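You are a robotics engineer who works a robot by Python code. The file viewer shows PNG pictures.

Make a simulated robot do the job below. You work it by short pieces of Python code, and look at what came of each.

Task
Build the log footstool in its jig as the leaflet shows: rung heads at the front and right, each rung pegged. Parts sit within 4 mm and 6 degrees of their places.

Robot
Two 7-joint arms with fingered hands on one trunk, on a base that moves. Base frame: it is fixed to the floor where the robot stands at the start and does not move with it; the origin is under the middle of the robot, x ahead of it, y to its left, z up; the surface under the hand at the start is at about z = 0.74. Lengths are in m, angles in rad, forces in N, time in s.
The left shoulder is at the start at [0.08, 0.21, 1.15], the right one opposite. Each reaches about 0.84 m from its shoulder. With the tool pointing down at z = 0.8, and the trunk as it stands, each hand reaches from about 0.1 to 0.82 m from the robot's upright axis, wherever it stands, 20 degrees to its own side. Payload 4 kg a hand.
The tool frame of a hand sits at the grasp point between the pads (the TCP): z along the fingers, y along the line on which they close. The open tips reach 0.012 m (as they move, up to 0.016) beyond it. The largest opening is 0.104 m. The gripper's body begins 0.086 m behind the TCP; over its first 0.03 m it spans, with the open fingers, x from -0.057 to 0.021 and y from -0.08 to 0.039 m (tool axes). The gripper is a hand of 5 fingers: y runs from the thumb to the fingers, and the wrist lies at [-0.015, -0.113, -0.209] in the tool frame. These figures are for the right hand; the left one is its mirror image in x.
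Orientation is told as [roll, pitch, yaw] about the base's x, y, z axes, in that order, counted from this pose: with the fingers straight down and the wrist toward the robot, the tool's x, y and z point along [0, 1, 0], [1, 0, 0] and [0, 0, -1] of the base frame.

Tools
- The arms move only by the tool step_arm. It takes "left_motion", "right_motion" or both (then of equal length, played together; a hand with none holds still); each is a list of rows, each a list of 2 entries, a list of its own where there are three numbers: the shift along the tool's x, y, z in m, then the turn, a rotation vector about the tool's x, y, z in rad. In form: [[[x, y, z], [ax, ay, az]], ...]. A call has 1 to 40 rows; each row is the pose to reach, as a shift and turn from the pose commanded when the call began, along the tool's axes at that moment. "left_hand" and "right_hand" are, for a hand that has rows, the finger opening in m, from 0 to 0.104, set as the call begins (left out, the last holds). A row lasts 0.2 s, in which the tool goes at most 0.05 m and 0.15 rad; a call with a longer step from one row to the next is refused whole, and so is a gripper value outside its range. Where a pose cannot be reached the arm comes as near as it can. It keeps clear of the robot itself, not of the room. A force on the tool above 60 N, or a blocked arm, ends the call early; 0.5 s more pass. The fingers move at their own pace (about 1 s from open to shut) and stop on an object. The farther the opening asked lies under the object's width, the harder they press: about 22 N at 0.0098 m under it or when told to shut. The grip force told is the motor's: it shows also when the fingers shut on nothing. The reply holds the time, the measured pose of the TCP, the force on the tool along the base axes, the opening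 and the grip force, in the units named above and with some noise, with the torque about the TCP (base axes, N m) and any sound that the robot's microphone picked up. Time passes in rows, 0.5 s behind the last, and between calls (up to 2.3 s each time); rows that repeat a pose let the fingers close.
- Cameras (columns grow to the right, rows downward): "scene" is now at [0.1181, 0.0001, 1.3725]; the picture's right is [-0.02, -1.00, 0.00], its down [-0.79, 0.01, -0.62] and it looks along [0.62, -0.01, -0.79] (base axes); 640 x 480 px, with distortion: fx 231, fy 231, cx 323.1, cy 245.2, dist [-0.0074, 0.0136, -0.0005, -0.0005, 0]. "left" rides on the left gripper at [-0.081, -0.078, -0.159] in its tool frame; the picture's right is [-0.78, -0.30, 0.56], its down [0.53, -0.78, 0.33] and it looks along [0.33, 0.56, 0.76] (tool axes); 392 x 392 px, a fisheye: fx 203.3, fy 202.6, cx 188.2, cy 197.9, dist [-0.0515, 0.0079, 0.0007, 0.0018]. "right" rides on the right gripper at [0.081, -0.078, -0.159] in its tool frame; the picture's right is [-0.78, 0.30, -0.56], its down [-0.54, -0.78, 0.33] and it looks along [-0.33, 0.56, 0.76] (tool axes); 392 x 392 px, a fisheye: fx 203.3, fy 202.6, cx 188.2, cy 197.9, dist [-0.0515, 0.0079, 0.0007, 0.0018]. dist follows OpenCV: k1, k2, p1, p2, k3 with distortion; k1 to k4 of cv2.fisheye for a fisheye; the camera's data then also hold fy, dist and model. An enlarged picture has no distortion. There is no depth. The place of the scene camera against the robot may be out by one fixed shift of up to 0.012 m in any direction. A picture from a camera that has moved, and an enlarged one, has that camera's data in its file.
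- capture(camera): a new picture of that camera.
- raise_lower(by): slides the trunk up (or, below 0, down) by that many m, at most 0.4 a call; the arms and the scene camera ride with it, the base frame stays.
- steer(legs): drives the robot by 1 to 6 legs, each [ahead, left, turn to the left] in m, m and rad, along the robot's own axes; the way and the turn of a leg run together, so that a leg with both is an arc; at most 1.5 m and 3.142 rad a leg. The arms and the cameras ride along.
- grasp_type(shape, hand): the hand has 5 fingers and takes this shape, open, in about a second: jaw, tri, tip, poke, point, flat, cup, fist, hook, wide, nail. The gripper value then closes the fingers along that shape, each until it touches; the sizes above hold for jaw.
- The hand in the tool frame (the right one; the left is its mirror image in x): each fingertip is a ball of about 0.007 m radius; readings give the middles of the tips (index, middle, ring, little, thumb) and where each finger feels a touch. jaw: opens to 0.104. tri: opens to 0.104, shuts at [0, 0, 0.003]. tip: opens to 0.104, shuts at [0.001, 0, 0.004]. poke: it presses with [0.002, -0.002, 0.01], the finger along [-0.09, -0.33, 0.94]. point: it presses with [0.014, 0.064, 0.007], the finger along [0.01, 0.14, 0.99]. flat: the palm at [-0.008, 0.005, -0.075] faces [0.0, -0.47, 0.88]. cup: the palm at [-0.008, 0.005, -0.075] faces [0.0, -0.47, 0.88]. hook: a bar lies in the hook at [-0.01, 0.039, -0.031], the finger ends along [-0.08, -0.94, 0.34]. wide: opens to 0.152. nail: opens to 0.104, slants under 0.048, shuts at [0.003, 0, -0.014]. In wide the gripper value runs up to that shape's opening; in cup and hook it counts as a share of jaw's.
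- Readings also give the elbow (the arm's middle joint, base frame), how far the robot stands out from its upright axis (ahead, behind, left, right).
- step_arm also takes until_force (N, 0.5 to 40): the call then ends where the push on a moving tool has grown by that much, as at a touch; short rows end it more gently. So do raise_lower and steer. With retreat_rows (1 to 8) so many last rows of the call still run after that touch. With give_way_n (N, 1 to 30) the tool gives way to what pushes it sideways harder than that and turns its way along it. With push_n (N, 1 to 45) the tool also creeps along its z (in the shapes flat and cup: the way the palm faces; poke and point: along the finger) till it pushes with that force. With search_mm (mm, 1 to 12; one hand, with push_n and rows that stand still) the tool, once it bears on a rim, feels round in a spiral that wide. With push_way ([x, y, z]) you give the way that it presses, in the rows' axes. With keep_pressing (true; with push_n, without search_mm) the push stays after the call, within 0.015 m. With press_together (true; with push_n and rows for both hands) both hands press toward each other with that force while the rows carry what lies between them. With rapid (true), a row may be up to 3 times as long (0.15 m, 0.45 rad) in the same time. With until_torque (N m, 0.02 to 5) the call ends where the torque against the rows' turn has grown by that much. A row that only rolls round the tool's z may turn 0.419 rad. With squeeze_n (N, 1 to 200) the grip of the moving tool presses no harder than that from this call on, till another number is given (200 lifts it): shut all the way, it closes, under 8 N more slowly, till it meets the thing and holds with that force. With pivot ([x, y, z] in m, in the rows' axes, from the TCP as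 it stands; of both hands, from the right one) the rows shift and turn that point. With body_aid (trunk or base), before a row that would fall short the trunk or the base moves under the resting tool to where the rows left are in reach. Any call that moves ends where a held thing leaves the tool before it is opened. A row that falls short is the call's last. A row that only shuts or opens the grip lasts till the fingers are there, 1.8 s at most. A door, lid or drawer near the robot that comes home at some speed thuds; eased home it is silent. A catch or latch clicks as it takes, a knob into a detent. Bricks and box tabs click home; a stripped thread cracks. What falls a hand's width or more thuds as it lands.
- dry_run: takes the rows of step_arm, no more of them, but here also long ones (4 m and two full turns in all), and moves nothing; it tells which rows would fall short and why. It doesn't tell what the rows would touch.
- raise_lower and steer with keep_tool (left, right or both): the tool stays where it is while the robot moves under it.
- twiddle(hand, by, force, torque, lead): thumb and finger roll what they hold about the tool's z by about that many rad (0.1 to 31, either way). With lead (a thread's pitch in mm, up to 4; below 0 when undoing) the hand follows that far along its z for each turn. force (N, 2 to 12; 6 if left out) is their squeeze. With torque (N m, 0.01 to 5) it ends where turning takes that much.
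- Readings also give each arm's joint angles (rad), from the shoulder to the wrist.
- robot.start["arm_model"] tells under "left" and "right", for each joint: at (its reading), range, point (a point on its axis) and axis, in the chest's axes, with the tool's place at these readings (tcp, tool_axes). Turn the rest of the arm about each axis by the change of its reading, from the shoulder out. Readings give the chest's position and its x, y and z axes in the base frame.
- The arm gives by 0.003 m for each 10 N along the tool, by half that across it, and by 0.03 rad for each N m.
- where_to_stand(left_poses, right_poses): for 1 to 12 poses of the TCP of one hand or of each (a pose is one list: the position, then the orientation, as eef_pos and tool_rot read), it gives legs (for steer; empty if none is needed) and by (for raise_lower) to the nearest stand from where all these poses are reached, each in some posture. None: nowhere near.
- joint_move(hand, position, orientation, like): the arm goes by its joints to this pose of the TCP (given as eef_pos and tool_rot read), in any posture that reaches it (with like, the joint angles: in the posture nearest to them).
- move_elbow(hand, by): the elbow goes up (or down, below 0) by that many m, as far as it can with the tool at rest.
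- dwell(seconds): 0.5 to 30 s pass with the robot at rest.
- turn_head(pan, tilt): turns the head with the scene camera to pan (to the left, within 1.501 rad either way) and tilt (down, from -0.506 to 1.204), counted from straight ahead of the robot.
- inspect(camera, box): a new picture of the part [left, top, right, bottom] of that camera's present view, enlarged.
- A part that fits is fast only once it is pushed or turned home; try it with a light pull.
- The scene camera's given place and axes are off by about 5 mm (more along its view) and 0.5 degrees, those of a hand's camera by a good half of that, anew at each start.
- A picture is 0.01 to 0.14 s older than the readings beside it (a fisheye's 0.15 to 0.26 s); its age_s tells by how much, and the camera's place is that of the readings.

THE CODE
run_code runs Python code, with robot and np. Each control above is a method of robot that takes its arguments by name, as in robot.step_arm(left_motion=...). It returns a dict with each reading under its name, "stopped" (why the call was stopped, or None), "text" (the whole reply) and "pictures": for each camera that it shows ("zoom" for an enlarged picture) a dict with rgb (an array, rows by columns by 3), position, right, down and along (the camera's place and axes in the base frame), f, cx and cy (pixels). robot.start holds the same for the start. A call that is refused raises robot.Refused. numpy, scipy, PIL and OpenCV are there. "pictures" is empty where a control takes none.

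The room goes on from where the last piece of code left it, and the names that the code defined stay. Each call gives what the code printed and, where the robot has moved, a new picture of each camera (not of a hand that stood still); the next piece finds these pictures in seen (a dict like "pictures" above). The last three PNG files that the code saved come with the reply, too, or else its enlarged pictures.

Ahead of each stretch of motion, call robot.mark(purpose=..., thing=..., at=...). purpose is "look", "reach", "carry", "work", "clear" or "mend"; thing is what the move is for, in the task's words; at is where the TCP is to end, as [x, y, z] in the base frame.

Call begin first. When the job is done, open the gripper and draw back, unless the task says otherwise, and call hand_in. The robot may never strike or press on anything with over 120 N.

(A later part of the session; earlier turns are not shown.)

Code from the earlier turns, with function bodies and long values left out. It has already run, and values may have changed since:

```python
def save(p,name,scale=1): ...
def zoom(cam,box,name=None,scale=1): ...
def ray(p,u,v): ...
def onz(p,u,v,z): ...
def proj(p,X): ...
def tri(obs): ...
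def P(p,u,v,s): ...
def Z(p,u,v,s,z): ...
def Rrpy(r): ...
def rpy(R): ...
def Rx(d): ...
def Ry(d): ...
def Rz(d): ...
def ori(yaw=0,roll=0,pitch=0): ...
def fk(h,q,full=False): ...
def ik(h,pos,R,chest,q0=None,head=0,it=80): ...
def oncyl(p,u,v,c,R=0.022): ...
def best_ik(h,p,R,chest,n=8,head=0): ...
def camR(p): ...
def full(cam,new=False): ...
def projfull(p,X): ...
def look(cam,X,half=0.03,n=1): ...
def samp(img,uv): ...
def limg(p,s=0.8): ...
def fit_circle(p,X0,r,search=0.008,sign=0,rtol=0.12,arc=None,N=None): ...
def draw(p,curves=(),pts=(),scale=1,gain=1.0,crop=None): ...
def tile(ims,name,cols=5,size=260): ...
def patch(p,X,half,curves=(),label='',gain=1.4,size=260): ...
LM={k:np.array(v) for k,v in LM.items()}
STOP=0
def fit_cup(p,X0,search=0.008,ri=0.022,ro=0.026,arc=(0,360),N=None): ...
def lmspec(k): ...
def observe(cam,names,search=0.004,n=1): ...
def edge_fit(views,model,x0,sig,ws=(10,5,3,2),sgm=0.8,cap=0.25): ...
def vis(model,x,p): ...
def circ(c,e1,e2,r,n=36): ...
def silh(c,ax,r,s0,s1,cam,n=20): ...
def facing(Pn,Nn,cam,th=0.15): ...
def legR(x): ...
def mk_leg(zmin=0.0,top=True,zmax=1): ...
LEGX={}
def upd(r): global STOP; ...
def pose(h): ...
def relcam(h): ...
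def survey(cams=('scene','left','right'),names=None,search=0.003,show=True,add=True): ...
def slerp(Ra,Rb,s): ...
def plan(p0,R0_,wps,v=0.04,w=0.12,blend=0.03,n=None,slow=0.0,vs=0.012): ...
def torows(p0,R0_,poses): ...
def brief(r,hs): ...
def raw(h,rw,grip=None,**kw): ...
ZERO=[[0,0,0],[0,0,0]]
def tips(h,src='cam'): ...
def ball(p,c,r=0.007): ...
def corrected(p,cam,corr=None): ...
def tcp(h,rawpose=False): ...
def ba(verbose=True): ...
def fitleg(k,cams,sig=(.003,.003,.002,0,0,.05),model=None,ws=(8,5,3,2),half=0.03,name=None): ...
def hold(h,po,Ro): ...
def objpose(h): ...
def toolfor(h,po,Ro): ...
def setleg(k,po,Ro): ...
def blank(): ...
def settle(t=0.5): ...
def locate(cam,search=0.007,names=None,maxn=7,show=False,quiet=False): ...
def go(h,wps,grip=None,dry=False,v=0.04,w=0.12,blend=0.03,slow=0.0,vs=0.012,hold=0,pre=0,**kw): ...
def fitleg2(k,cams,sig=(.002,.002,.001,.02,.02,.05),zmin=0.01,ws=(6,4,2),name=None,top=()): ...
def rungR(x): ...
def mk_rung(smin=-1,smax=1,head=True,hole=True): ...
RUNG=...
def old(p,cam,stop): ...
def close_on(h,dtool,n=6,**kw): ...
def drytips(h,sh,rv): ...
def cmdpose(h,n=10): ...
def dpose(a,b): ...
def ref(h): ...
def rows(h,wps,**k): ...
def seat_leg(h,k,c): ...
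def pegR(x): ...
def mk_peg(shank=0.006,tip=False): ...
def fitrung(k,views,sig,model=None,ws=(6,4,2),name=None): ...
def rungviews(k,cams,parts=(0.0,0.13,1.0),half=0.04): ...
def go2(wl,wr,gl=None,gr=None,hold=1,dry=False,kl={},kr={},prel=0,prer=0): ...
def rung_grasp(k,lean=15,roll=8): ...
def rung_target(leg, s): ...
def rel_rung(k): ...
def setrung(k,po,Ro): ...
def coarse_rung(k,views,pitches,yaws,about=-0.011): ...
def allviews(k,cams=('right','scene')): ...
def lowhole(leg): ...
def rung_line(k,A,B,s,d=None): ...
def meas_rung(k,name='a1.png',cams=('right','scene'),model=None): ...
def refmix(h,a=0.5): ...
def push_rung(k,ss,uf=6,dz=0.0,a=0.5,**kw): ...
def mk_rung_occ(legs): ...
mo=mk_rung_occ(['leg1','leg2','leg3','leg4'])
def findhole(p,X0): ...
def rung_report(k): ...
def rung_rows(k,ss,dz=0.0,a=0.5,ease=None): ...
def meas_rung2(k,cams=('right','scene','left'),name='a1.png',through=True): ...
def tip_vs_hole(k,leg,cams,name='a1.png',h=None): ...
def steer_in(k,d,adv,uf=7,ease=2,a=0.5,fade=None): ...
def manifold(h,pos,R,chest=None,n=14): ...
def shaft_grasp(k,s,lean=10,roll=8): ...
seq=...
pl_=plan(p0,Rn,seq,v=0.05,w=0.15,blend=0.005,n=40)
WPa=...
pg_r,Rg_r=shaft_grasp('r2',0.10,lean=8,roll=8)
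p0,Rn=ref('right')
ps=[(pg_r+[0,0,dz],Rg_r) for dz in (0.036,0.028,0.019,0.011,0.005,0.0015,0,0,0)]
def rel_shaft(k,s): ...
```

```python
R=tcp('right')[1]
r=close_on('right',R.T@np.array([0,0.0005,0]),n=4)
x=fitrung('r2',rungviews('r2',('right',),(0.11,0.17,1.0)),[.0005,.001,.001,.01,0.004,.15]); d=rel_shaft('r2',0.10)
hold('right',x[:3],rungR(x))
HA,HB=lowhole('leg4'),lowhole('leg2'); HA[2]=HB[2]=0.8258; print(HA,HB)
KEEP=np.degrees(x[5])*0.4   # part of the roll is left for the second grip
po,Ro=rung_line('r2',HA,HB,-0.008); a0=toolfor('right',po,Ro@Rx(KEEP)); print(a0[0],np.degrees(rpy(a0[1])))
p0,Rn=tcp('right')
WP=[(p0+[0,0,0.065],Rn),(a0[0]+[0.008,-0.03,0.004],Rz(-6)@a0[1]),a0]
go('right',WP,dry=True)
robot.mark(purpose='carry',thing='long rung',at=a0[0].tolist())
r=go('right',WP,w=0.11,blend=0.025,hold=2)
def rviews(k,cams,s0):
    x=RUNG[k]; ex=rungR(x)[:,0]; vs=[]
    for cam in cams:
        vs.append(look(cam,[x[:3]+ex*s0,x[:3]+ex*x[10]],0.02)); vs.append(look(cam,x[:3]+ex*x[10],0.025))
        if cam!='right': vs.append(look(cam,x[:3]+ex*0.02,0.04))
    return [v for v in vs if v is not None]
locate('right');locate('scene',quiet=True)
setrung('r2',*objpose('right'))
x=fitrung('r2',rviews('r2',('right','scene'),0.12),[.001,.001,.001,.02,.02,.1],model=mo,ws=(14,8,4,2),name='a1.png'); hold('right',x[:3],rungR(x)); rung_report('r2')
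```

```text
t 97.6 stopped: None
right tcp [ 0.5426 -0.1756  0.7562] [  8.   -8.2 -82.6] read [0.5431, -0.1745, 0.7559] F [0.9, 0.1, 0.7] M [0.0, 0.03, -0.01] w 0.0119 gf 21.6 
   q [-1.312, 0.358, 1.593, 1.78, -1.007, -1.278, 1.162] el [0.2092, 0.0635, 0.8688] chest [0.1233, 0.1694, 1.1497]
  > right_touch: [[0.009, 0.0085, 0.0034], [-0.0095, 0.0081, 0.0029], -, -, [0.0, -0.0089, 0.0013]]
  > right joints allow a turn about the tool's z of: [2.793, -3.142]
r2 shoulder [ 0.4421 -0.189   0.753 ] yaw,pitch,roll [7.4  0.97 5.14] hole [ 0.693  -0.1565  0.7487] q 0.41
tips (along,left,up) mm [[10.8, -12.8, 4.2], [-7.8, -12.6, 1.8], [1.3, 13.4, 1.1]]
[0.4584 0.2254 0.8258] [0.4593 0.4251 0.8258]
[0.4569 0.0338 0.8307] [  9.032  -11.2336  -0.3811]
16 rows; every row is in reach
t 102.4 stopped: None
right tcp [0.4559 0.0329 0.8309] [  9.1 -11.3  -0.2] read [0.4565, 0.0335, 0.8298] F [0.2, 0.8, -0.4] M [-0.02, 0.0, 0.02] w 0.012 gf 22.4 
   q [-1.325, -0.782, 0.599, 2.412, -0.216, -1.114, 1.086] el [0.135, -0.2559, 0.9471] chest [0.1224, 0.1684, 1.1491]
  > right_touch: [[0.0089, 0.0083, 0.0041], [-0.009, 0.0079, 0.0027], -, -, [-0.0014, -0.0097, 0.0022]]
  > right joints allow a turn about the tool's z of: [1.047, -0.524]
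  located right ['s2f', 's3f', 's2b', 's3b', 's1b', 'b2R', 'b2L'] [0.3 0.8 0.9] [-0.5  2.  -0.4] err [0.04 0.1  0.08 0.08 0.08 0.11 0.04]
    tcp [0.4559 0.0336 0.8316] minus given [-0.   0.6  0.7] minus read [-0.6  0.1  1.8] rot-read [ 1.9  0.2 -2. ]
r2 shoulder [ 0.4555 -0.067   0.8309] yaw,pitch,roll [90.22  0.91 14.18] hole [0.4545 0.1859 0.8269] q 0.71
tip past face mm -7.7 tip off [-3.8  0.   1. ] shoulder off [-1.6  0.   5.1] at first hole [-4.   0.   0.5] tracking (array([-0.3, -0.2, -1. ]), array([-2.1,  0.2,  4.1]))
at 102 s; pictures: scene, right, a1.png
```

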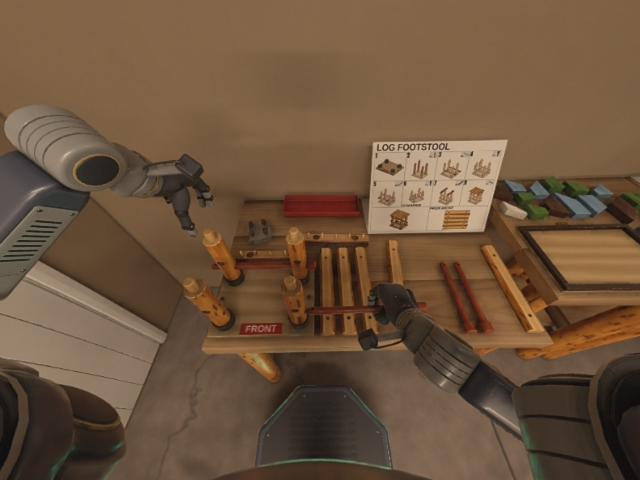

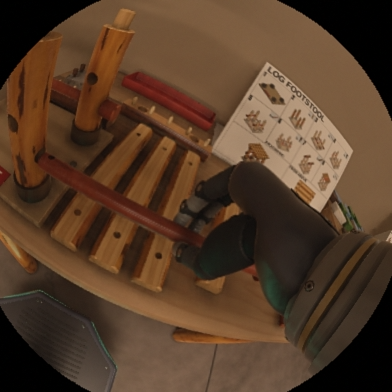

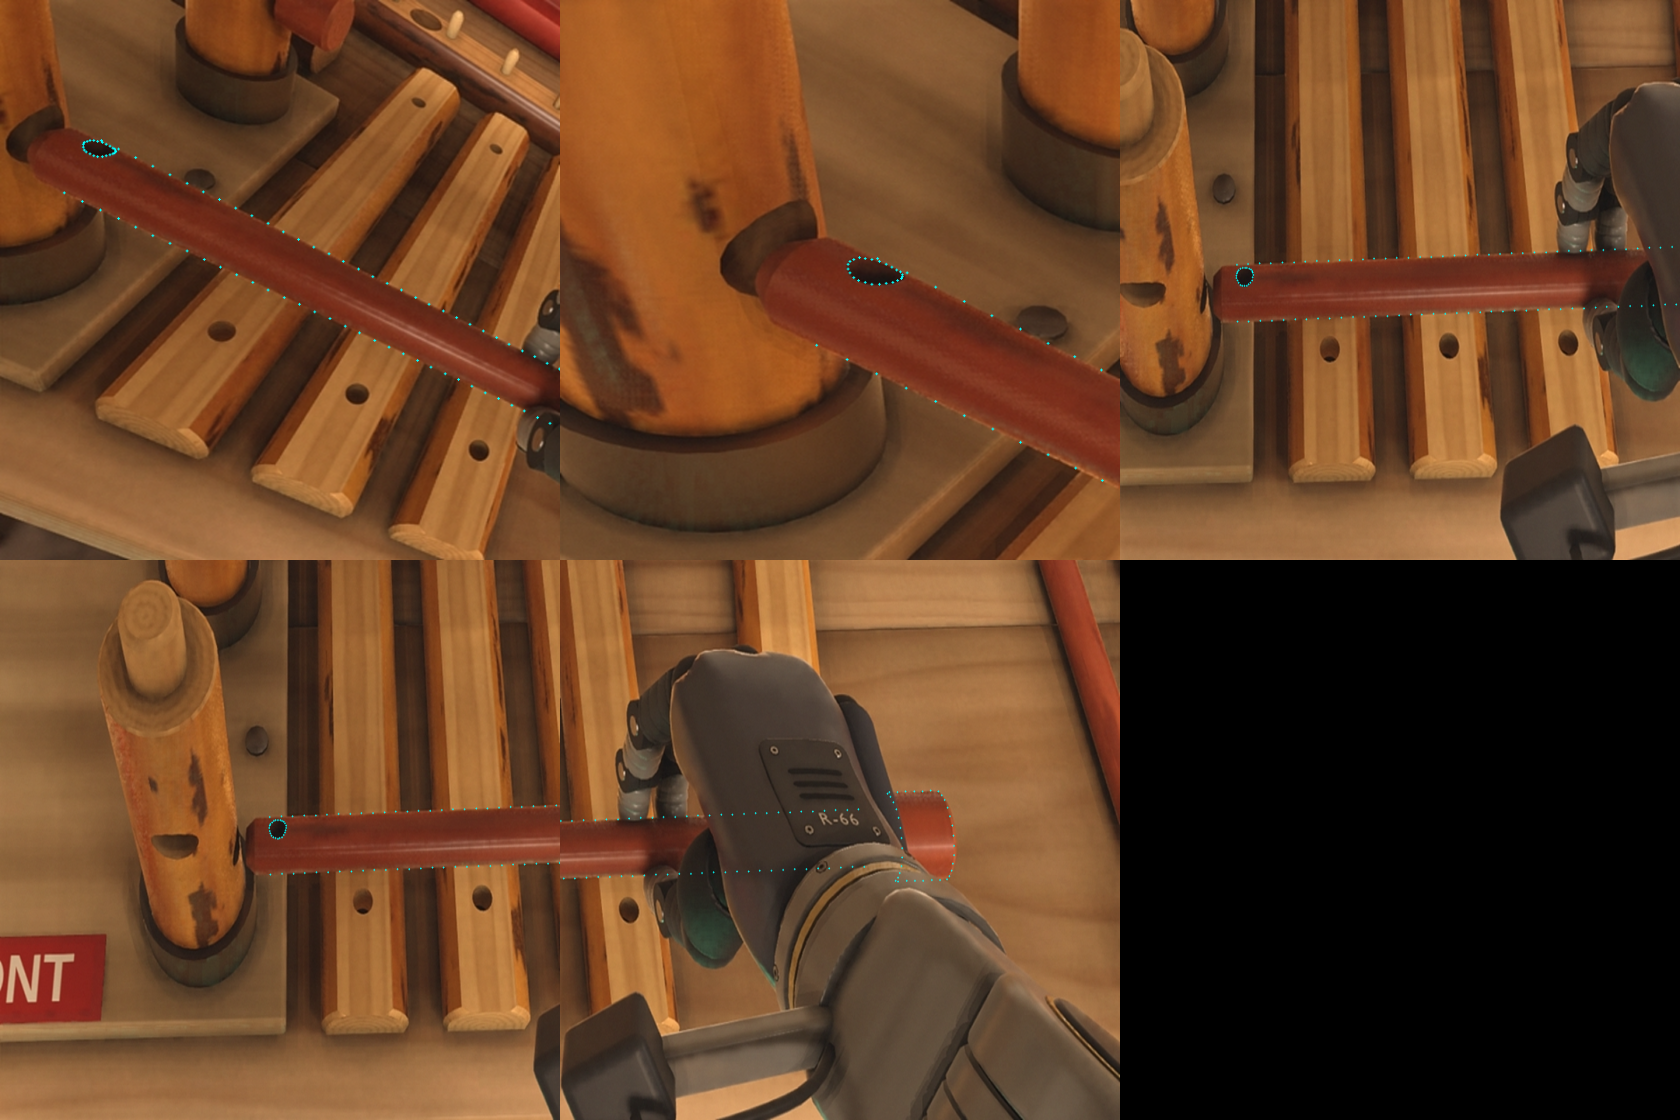

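```python
d=tip_vs_hole('r2','leg4',('right','scene'))
KEEP=np.degrees(RUNG['r2'][5])
def line_rows(k,ss,keep=0.0,dz=0.0,a=0.5,extra=np.zeros(3),h='right'):
    p0,Rn=refmix(h,a); ps=[]
    for s in ss:
        po,Ro=rung_line(k,HA,HB,s); ps.append(toolfor(h,po+[0,0,dz]+extra,Ro@Rx(keep)))
    return torows(p0,Rn,ps)
x=RUNG['r2']; tipoff=x[:3]+rungR(x)[:,0]*x[6]-HA; ex_=np.array([tipoff[0]-d[0],0,tipoff[2]-d[2]]); print('extra',ex_)
assert np.abs(ex_).max()<0.0025
ss=[-0.007,-0.005,-0.002,0.002,0.006,0.012]+list(np.arange(0.024,0.125,0.012))+[0.126,0.128]
robot.mark(purpose='work',thing='long rung',at=toolfor('right',*rung_line('r2',HA,HB,0.128))[0].tolist())
r=raw('right',line_rows('r2',ss,keep=KEEP,extra=ex_*0.7,dz=-0.0003),until_force=7)
locate('right');locate('scene',quiet=True)
setrung('r2',*objpose('right'))
x=fitrung('r2',rviews('r2',('right','scene'),0.12),[.001,.001,.001,.02,.02,.1],model=mo,ws=(14,8,4,2),name='a2.png'); rung_report('r2')
```

```text
hole moved [-0.3  0.   0.9] yaw -0.4 0.97 tip moved [-0. -0.  0.] roll 14.3 0.87 TIP-HOLE mm [-3.5 -8.7 -0.1]
extra [-0.0004  0.      0.0011]
t 108.8 stopped: None
right tcp [0.4578 0.1681 0.8298] [ 10.1 -11.2  -1. ] read [0.4594, 0.1692, 0.8274] F [0.1, -0.4, -1.2] M [-0.03, 0.0, -0.01] w 0.0119 gf 21.6 
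   q [-1.482, -0.185, 0.438, 2.189, -0.565, -1.44, 1.037] el [0.185, -0.115, 0.8584] chest [0.1233, 0.1691, 1.15]
  > right_touch: [[0.0084, 0.0082, 0.0042], [-0.0085, 0.0081, 0.003], -, -, [0.0008, -0.0094, 0.0025]]
  > right joints allow a turn about the tool's z of: [3.491, -1.396]
  NOT located right ['s3f', 's1b']
r2 shoulder [0.457  0.0676 0.8259] yaw,pitch,roll [89.49 -0.22 15.74] hole [0.4593 0.3205 0.8269] q 0.62
tip past face mm 127.0 tip off [ 0.5 -0.   1.1] shoulder off [-0.7  0.   0.1] at first hole [ 0.1 -0.   0.7] tracking (array([-0. , -0.2,  0.4]), array([ 0.5, -0.6, -1.1]))
at 109 s; pictures: scene, right, a1.png, a2.png
```

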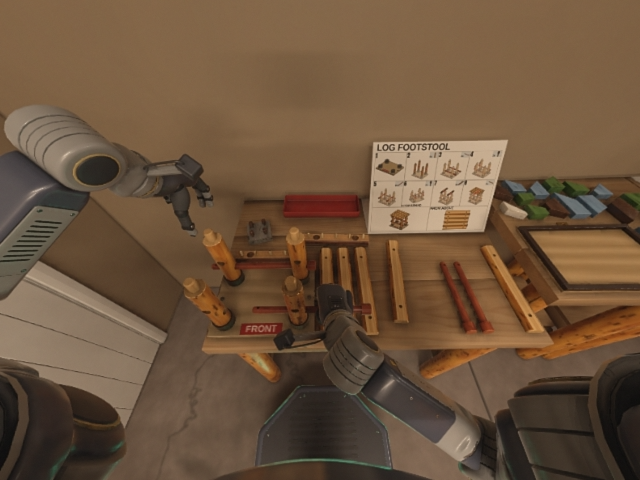

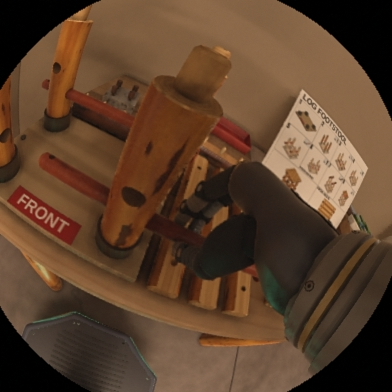

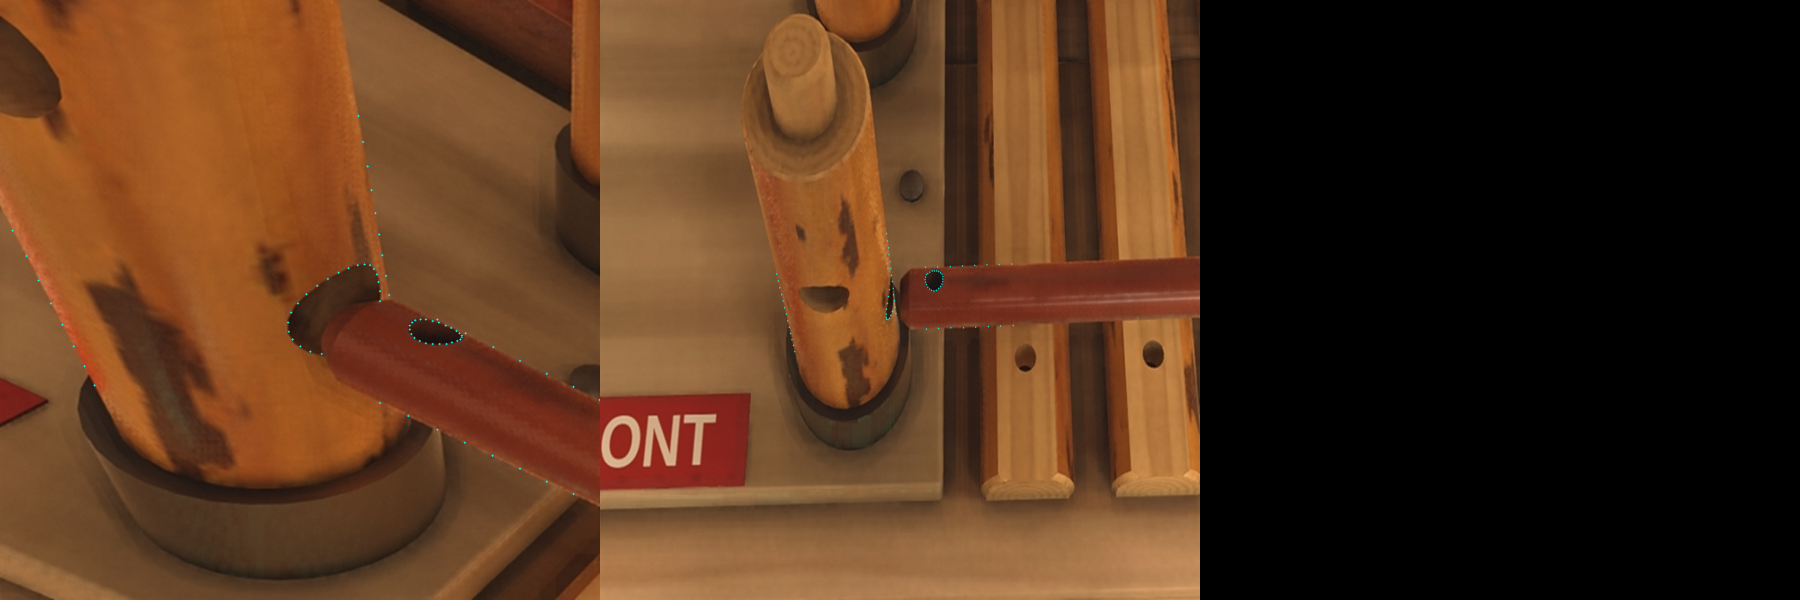

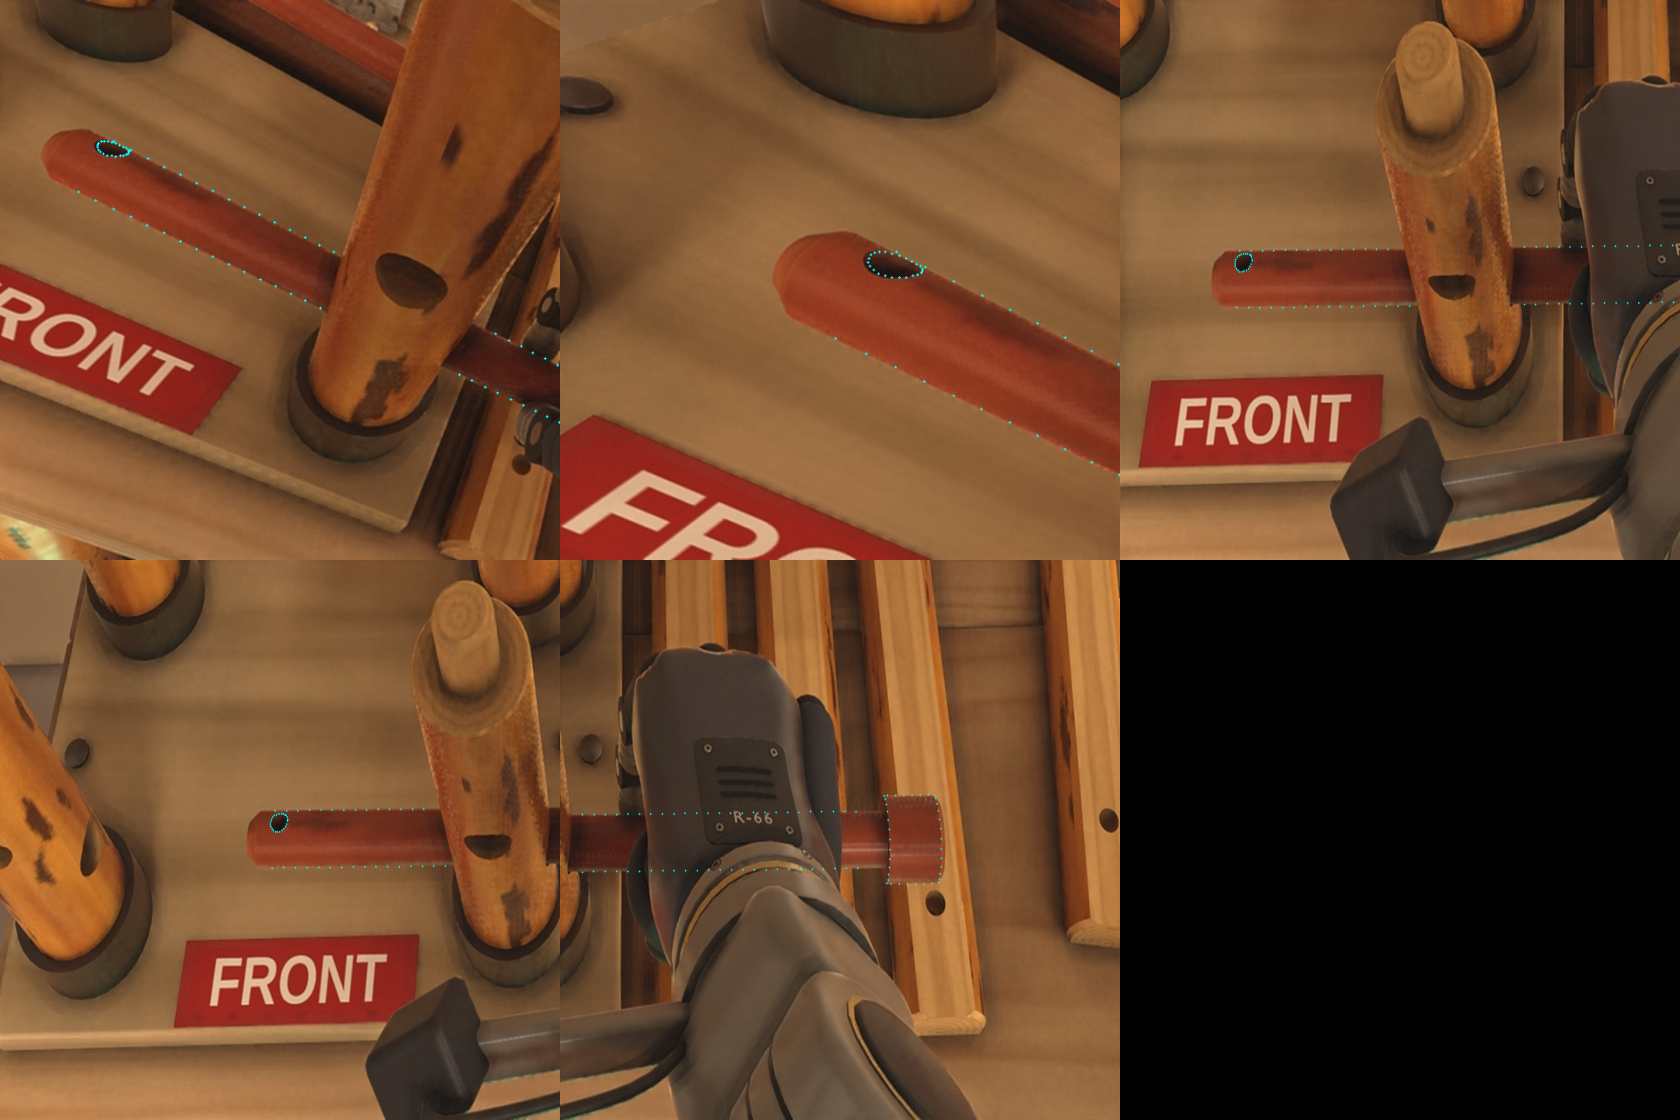

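```python
def cup_model(x,cam):
    c=x[:3]; e1,e2=np.eye(3)[:2]; v=(cam-c)*[1,1,0]; v/=np.linalg.norm(v); out=[]
    for r_,dz,th in ((0.0225,0,0.2),(0.0265,0,-0.15),(0.0265,-0.03,0.15)):
        Pn,T,D=circ(c+[0,0,dz],e1,e2,r_,60); out.append((Pn,T,(D@v>th)*1.0))
    return [np.concatenate([o[i] for o in out]) for i in range(3)]
_observe0=observe
def observe(cam,names,search=0.004,n=1):
    out=[];ims=[]
    for k in names:
        if k[0]!='c':
            o,i=_observe0(cam,[k],search,n); out+=o; ims+=i; continue
        p=look(cam,LM[k]-[0,0,0.01],0.038,n)
        if p is None: continue
        px=p['f']/np.linalg.norm(LM[k]-p['position']); best=None
        for dx,dy in ((0,0),)+(((.002,0),(-.002,0),(0,.002),(0,-.002)) if search>0.003 else ()):
            c,q=edge_fit([p],cup_model,LM[k]+[dx,dy,0],[.003,.003,0],ws=(max(3,int(px*0.0016)),3,2),cap=0.15)
            if best is None or q>best[1]: best=(c,q)
        c,q=best; d=camR(p).T@(c-p['position']); d/=np.linalg.norm(d)
        out.append(dict(cam=cam,stop=STOP,name=k,pos=p['raw'][0],R=p['raw'][1],d=d,q=q,r=0.022,c=c))
        ims.append(patch(p,c-[0,0,0.01],0.04,[vis(cup_model,c,p)],f'{cam[0]} {k} q{q:.2f}'))
    return out,ims
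HID=set()
x=RUNG['r2']; cH=x[:3]+rungR(x)@[-0.011,0,0]
Rg_r=Ry(-1)@ori(0,15); pg_r=np.array([HA[0]-0.0005,cH[1],0.8258-0.005])-Rg_r@[0,-0.0008,0.0035]
robot.mark(purpose='reach',thing='long rung',at=pg_r.tolist())
r=go('right',[(pg_r,Rg_r)],grip=0.046,pre=2,hold=2)
locate('right',show=True);locate('scene',quiet=True)
RUNG['r2'][2]-=0.004; RUNG['r2'][4]-=0.004/0.157
x=fitrung('r2',allviews('r2',('right','scene')),[.001,.001,.002,.02,.02,.1],model=mo,ws=(20,12,6,3,2),name='a1.png'); rung_report('r2'); d=rel_shaft('r2',-0.011)
```

```text
t 111.9 stopped: None
right tcp [0.4589 0.0546 0.8241] [14.9 -1.2 -0.2] read [0.4605, 0.0556, 0.8225] F [-0.3, -1.2, 0.0] M [0.01, 0.01, 0.04] w 0.0461 gf 0.1 
   q [-1.288, -0.567, 0.782, 2.354, 0.131, -1.248, 0.819] el [0.1425, -0.2053, 0.9038] chest [0.1232, 0.1686, 1.1498]
  > right joints allow a turn about the tool's z of: [0.873, -1.745]
  located right ['s2f', 's1f', 's3f', 's2b', 's1b', 's3b', 'b2R'] [ 0.2  1.2 -1.3] [-0.9 -0.9 -1.7] err [0.03 0.01 0.04 0.03 0.01 0.02 0.03]
    tcp [0.4592 0.0555 0.823 ] minus given [ 0.3  0.9 -1.2] minus read [-1.3 -0.1  0.5] rot-read [ 0.7 -1.3 -0.8]
r2 shoulder [0.4588 0.0674 0.8209] yaw,pitch,roll [90.17 -1.83 18.93] hole [0.458  0.3202 0.829 ] q 0.67
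tip past face mm 126.7 tip off [-0.9  0.   3.5] shoulder off [ 1.1 -0.  -4.9] at first hole [-0.1  0.   0.1] tracking (array([ 0.3, -0.9,  0.3]), array([-1.6, -2.4, -3.6]))
tips (along,left,up) mm [[8.8, -30.8, 1.6], [-7.3, -30.8, -3.0], [0.3, 31.2, -1.6]]
at 112 s; pictures: scene, right, a2.png, a1.png
```

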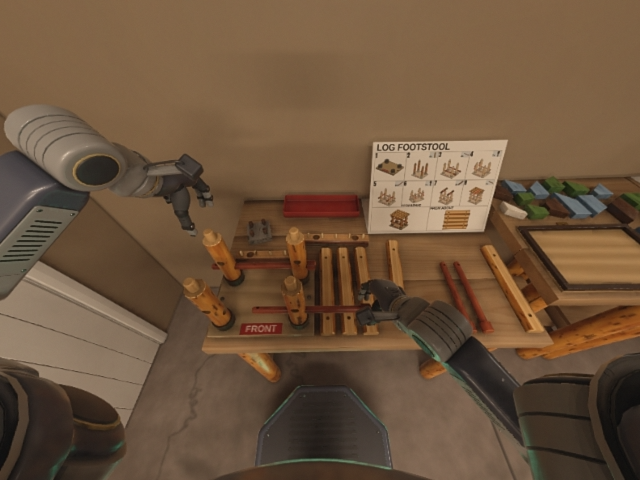

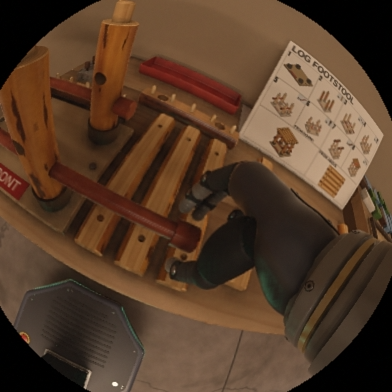

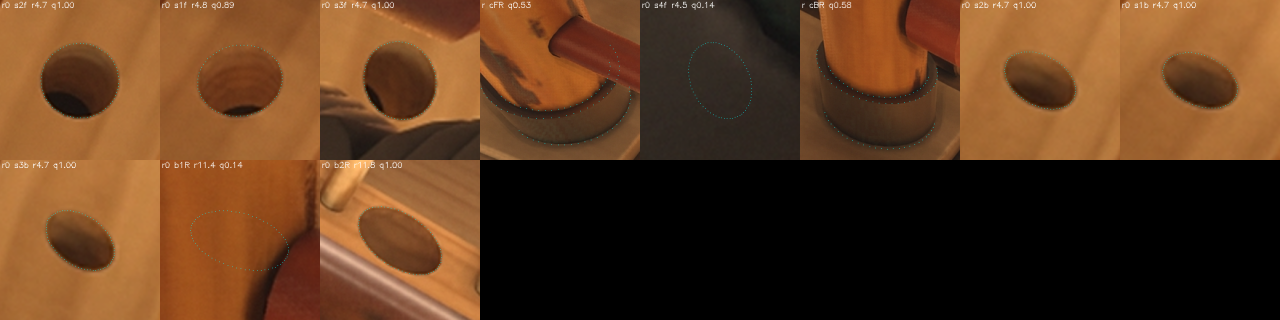

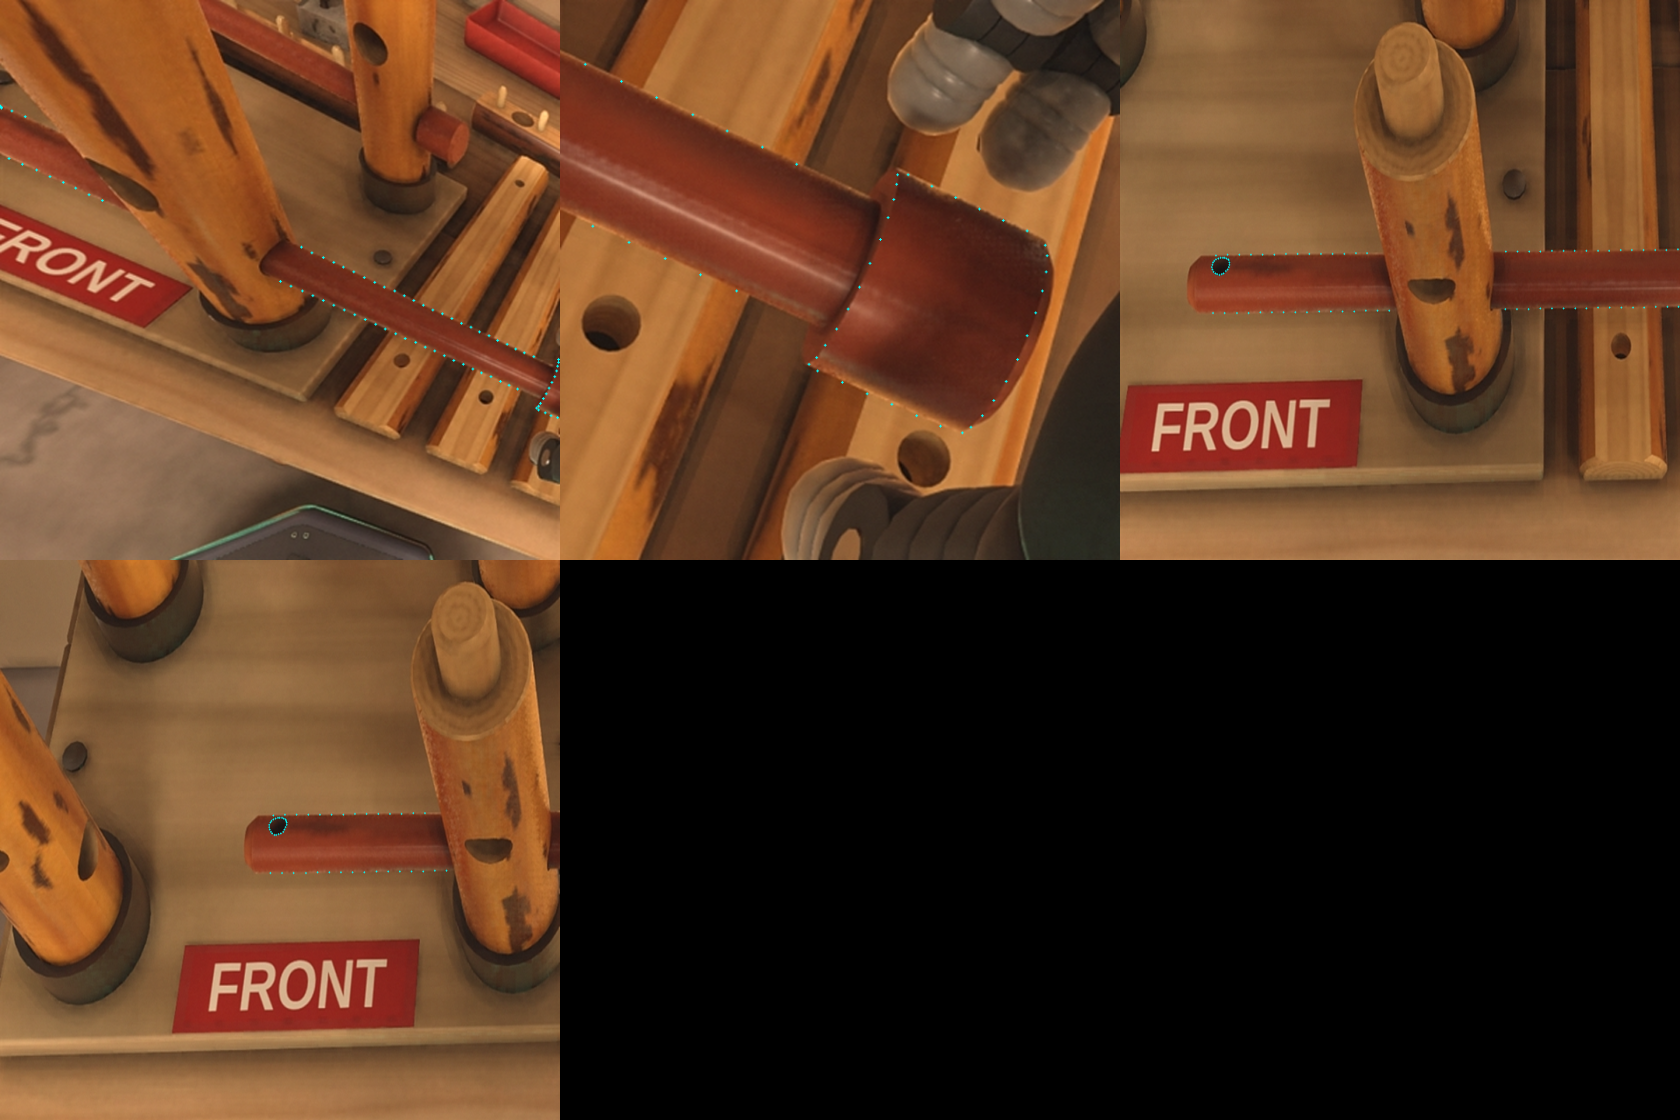

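```python
R=tcp('right')[1]
r=close_on('right',R.T@np.array([0,-0.0008,0.0005]),n=5)
locate('right',quiet=True);locate('scene',quiet=True)
x=fitrung('r2',allviews('r2',('right','scene')),[.001,.001,.002,.02,.02,.1],model=mo,ws=(12,6,3,2)); rung_report('r2'); d=rel_shaft('r2',-0.011)
hold('right',x[:3],rungR(x))
robot.mark(purpose='work',thing='long rung',at=toolfor('right',*rung_line('r2',HA,HB,RUNG['r2'][6]))[0].tolist())
ss=[0.129,0.133,0.140,0.149,0.158,0.167,0.176,0.184,0.189,0.192,0.192,0.192]
rw=rung_rows('r2',ss,dz=-0.001,ease=8)
print(robot.dry_run(right_motion=rw)['text'].split('\n')[0])
r=raw('right',rw,until_force=8)
x=meas_rung2('r2')
d=tip_vs_hole('r2','leg2',('right','scene','left'),name='a2.png')
```

```text
t 114.1 stopped: None
right tcp [0.4579 0.054  0.8248] [14.8 -1.2 -0.3] read [0.4614, 0.0558, 0.8214] F [-0.4, 0.4, -0.1] M [0.03, -0.02, 0.02] w 0.0207 gf 22.5 
   q [-1.286, -0.569, 0.784, 2.356, 0.133, -1.25, 0.817] el [0.1425, -0.2053, 0.9038] chest [0.123, 0.1693, 1.1493]
  > right_touch: [[0.0084, 0.0117, 0.0037], [-0.008, 0.0113, 0.0029], -, -, [0.0006, -0.0149, 0.0022]]
  > right joints allow a turn about the tool's z of: [0.873, -1.745]
r2 shoulder [0.4575 0.0677 0.8207] yaw,pitch,roll [89.75 -1.59 18.93] hole [0.4586 0.3206 0.8278] q 0.71
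tip past face mm 127.1 tip off [-0.2  0.   2.2] shoulder off [-0.2  0.  -5.1] at first hole [-0.2  0.  -0.7] tracking (array([ 1.2, -0. , -1.3]), array([-1.7, -2.3, -3.1]))
tips (along,left,up) mm [[6.7, -17.6, 0.8], [-9.6, -19.0, -2.1], [-1.4, 18.2, -0.9]]
every row is in reach
t 117.5 stopped: None
right tcp [0.4583 0.1186 0.8279] [ 13.3 -20.    0.1] read [0.4591, 0.1198, 0.8266] F [0.3, -1.0, -0.1] M [0.01, 0.0, -0.02] w 0.0206 gf 21.5 
   q [-1.234, -0.522, 0.232, 2.276, -0.674, -1.094, 1.216] el [0.145, -0.1971, 0.9] chest [0.1229, 0.1694, 1.1493]
  > right_touch: [[0.0082, 0.0117, 0.0035], [-0.0082, 0.0117, 0.0034], -, -, [-0.0009, -0.0151, 0.0015]]
  > right joints allow a turn about the tool's z of: [1.047, -1.047]
r2 shoulder [0.4578 0.1327 0.8248] yaw,pitch,roll [90.03 -0.14  2.44] hole [0.4576 0.3857 0.8254] q 0.79
tip past face mm 192.1 tip off [-1.6  0.  -0.3] shoulder off [-0.2  0.  -1. ] at first hole [-0.7  0.  -0.8] tracking (array([-1.1, -0.9, -0.3]), array([0.1, 3. , 3.1]))
hole moved [-0.1  0.  -0.3] yaw -0.2 0.83 tip moved [ 0.1  0.1 -0.1] roll 2.4 0.82 TIP-HOLE mm [-1.4 -8.5 -0.1]
at 118 s; pictures: scene, right, a1.png, a2.png
```

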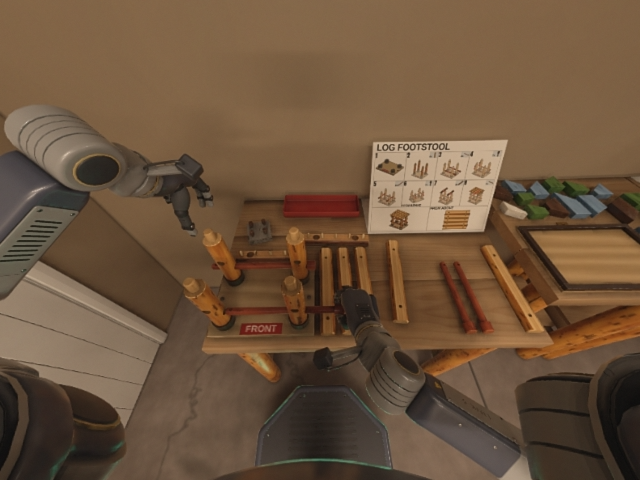

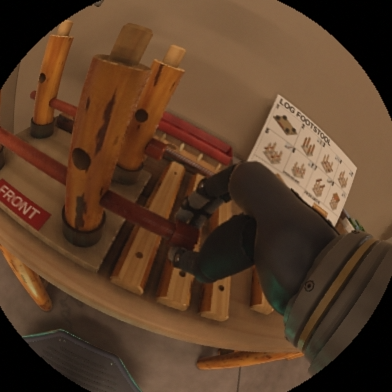

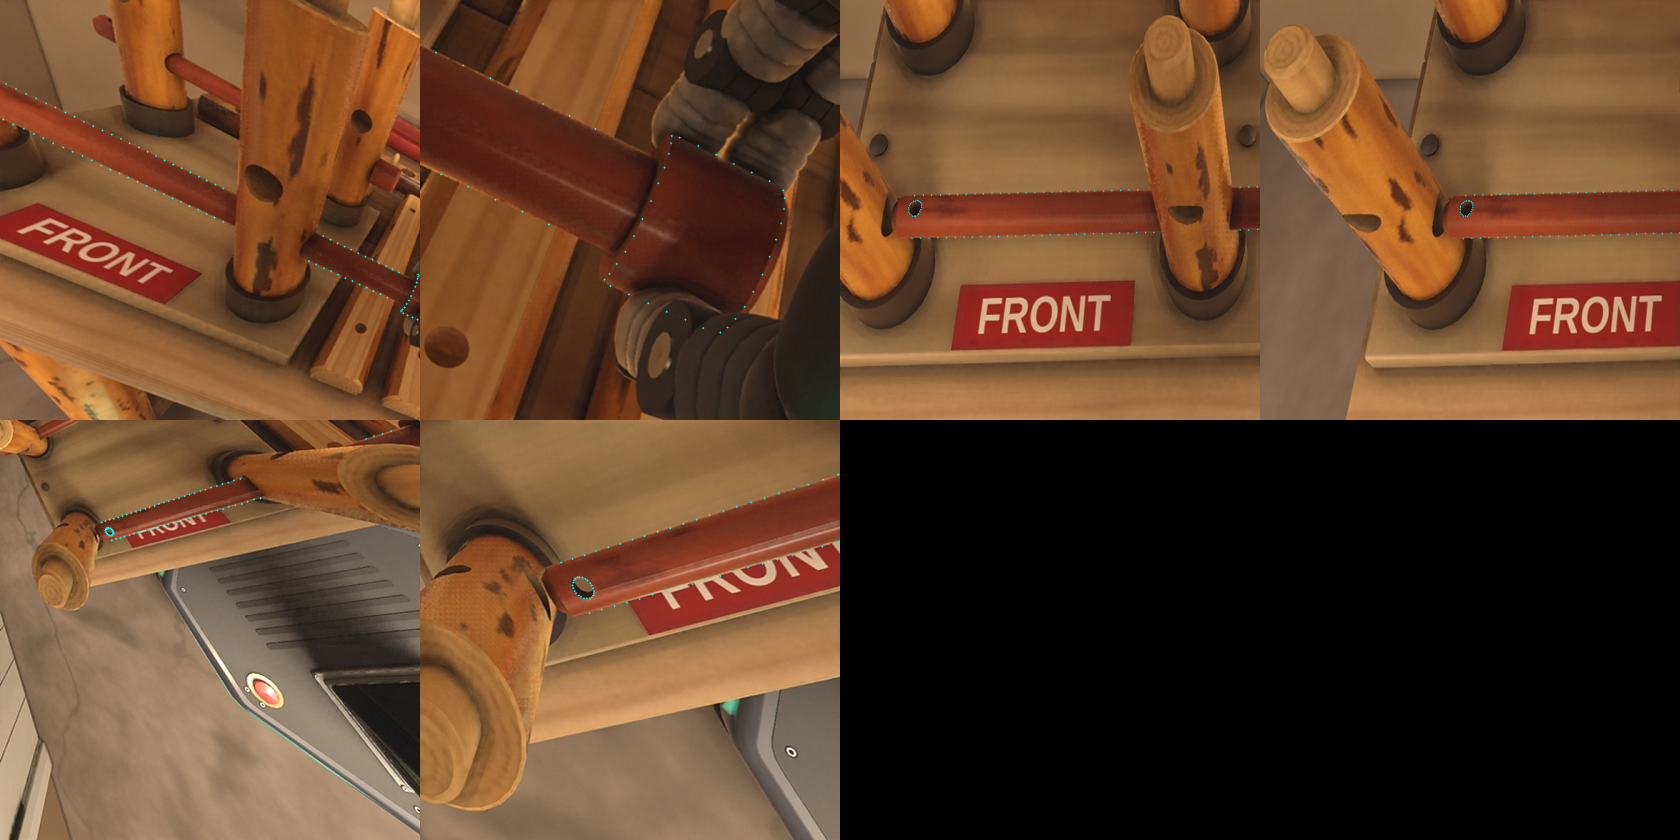

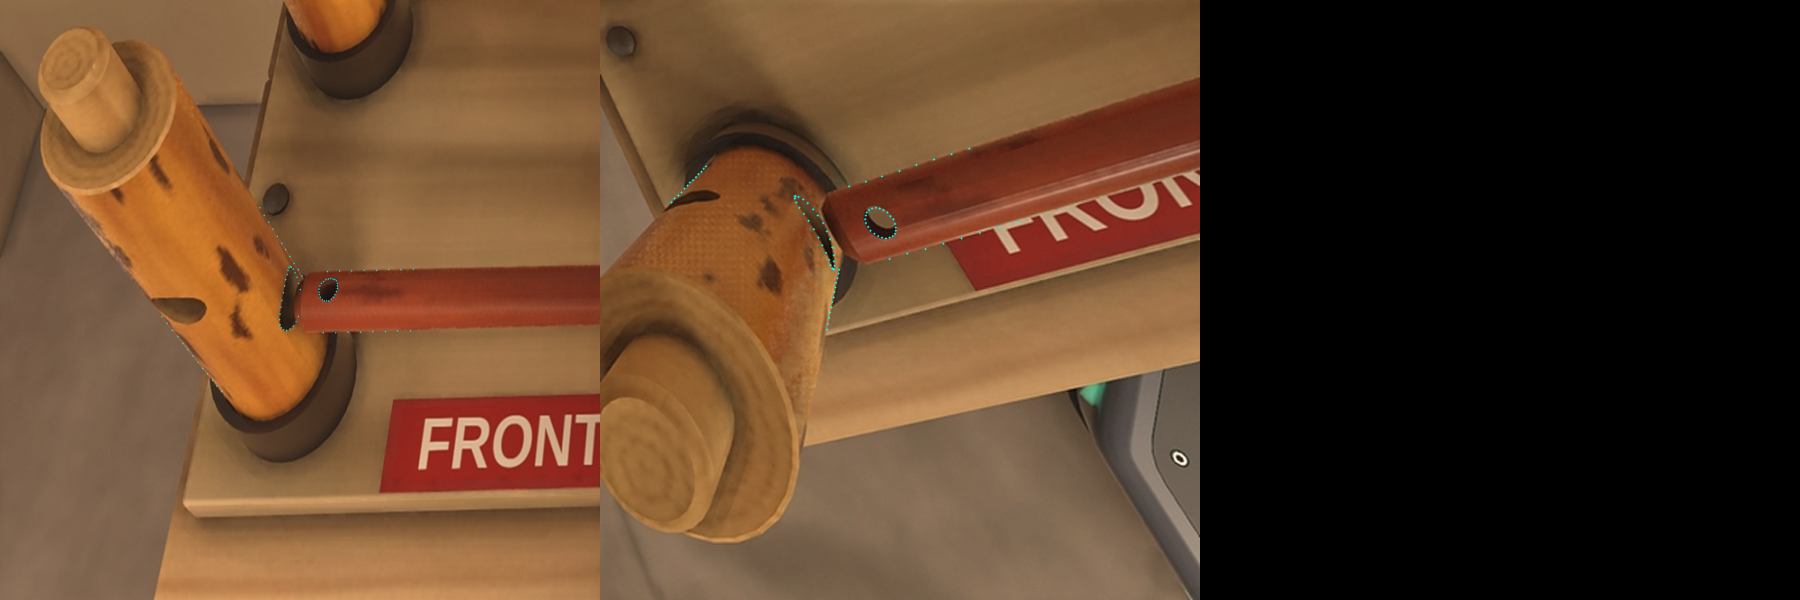

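```python
rem=(HA-RUNG['r2'][:3])[1]-0.022; print('left to go',rem)
adv=[0.001,0.002,0.004,0.007,0.011,0.016,0.024,0.034,0.044,0.054,rem-0.007,rem-0.003,rem,rem+0.001,rem+0.001]
r=steer_in('r2',np.array([-.0012,0,0]),adv,fade=(0.016,0.05))
x=meas_rung2('r2')
```

```text
left to go 0.0706859503939142
t 121.6 stopped: None
right tcp [0.4584 0.1895 0.8279] [ 13.3 -19.8  -0.5] read [0.4613, 0.1914, 0.8271] F [0.1, -0.4, 0.7] M [0.0, 0.0, 0.01] w 0.0201 gf 22.6 
   q [-1.265, -0.234, 0.122, 2.129, -0.782, -1.262, 1.197] el [0.1686, -0.1256, 0.8622] chest [0.1229, 0.1697, 1.1493]
  > right_touch: [[0.0082, 0.0119, 0.0051], [-0.0098, 0.012, 0.0031], -, -, [-0.0001, -0.0153, 0.0018]]
  > right joints allow a turn about the tool's z of: [1.047, -1.571]
r2 shoulder [0.4585 0.2021 0.8247] yaw,pitch,roll [89.5   0.35  0.4 ] hole [0.4606 0.4551 0.8231] q 0.76
tip past face mm 261.5 tip off [ 1.3 -0.  -2.7] shoulder off [ 0.2 -0.  -1.1] at first hole [ 0.2 -0.  -1.3] tracking (array([ 0.9, -0.4, -0.2]), array([1.1, 1.2, 1.8]))
at 122 s; pictures: scene, right, a1.png
```

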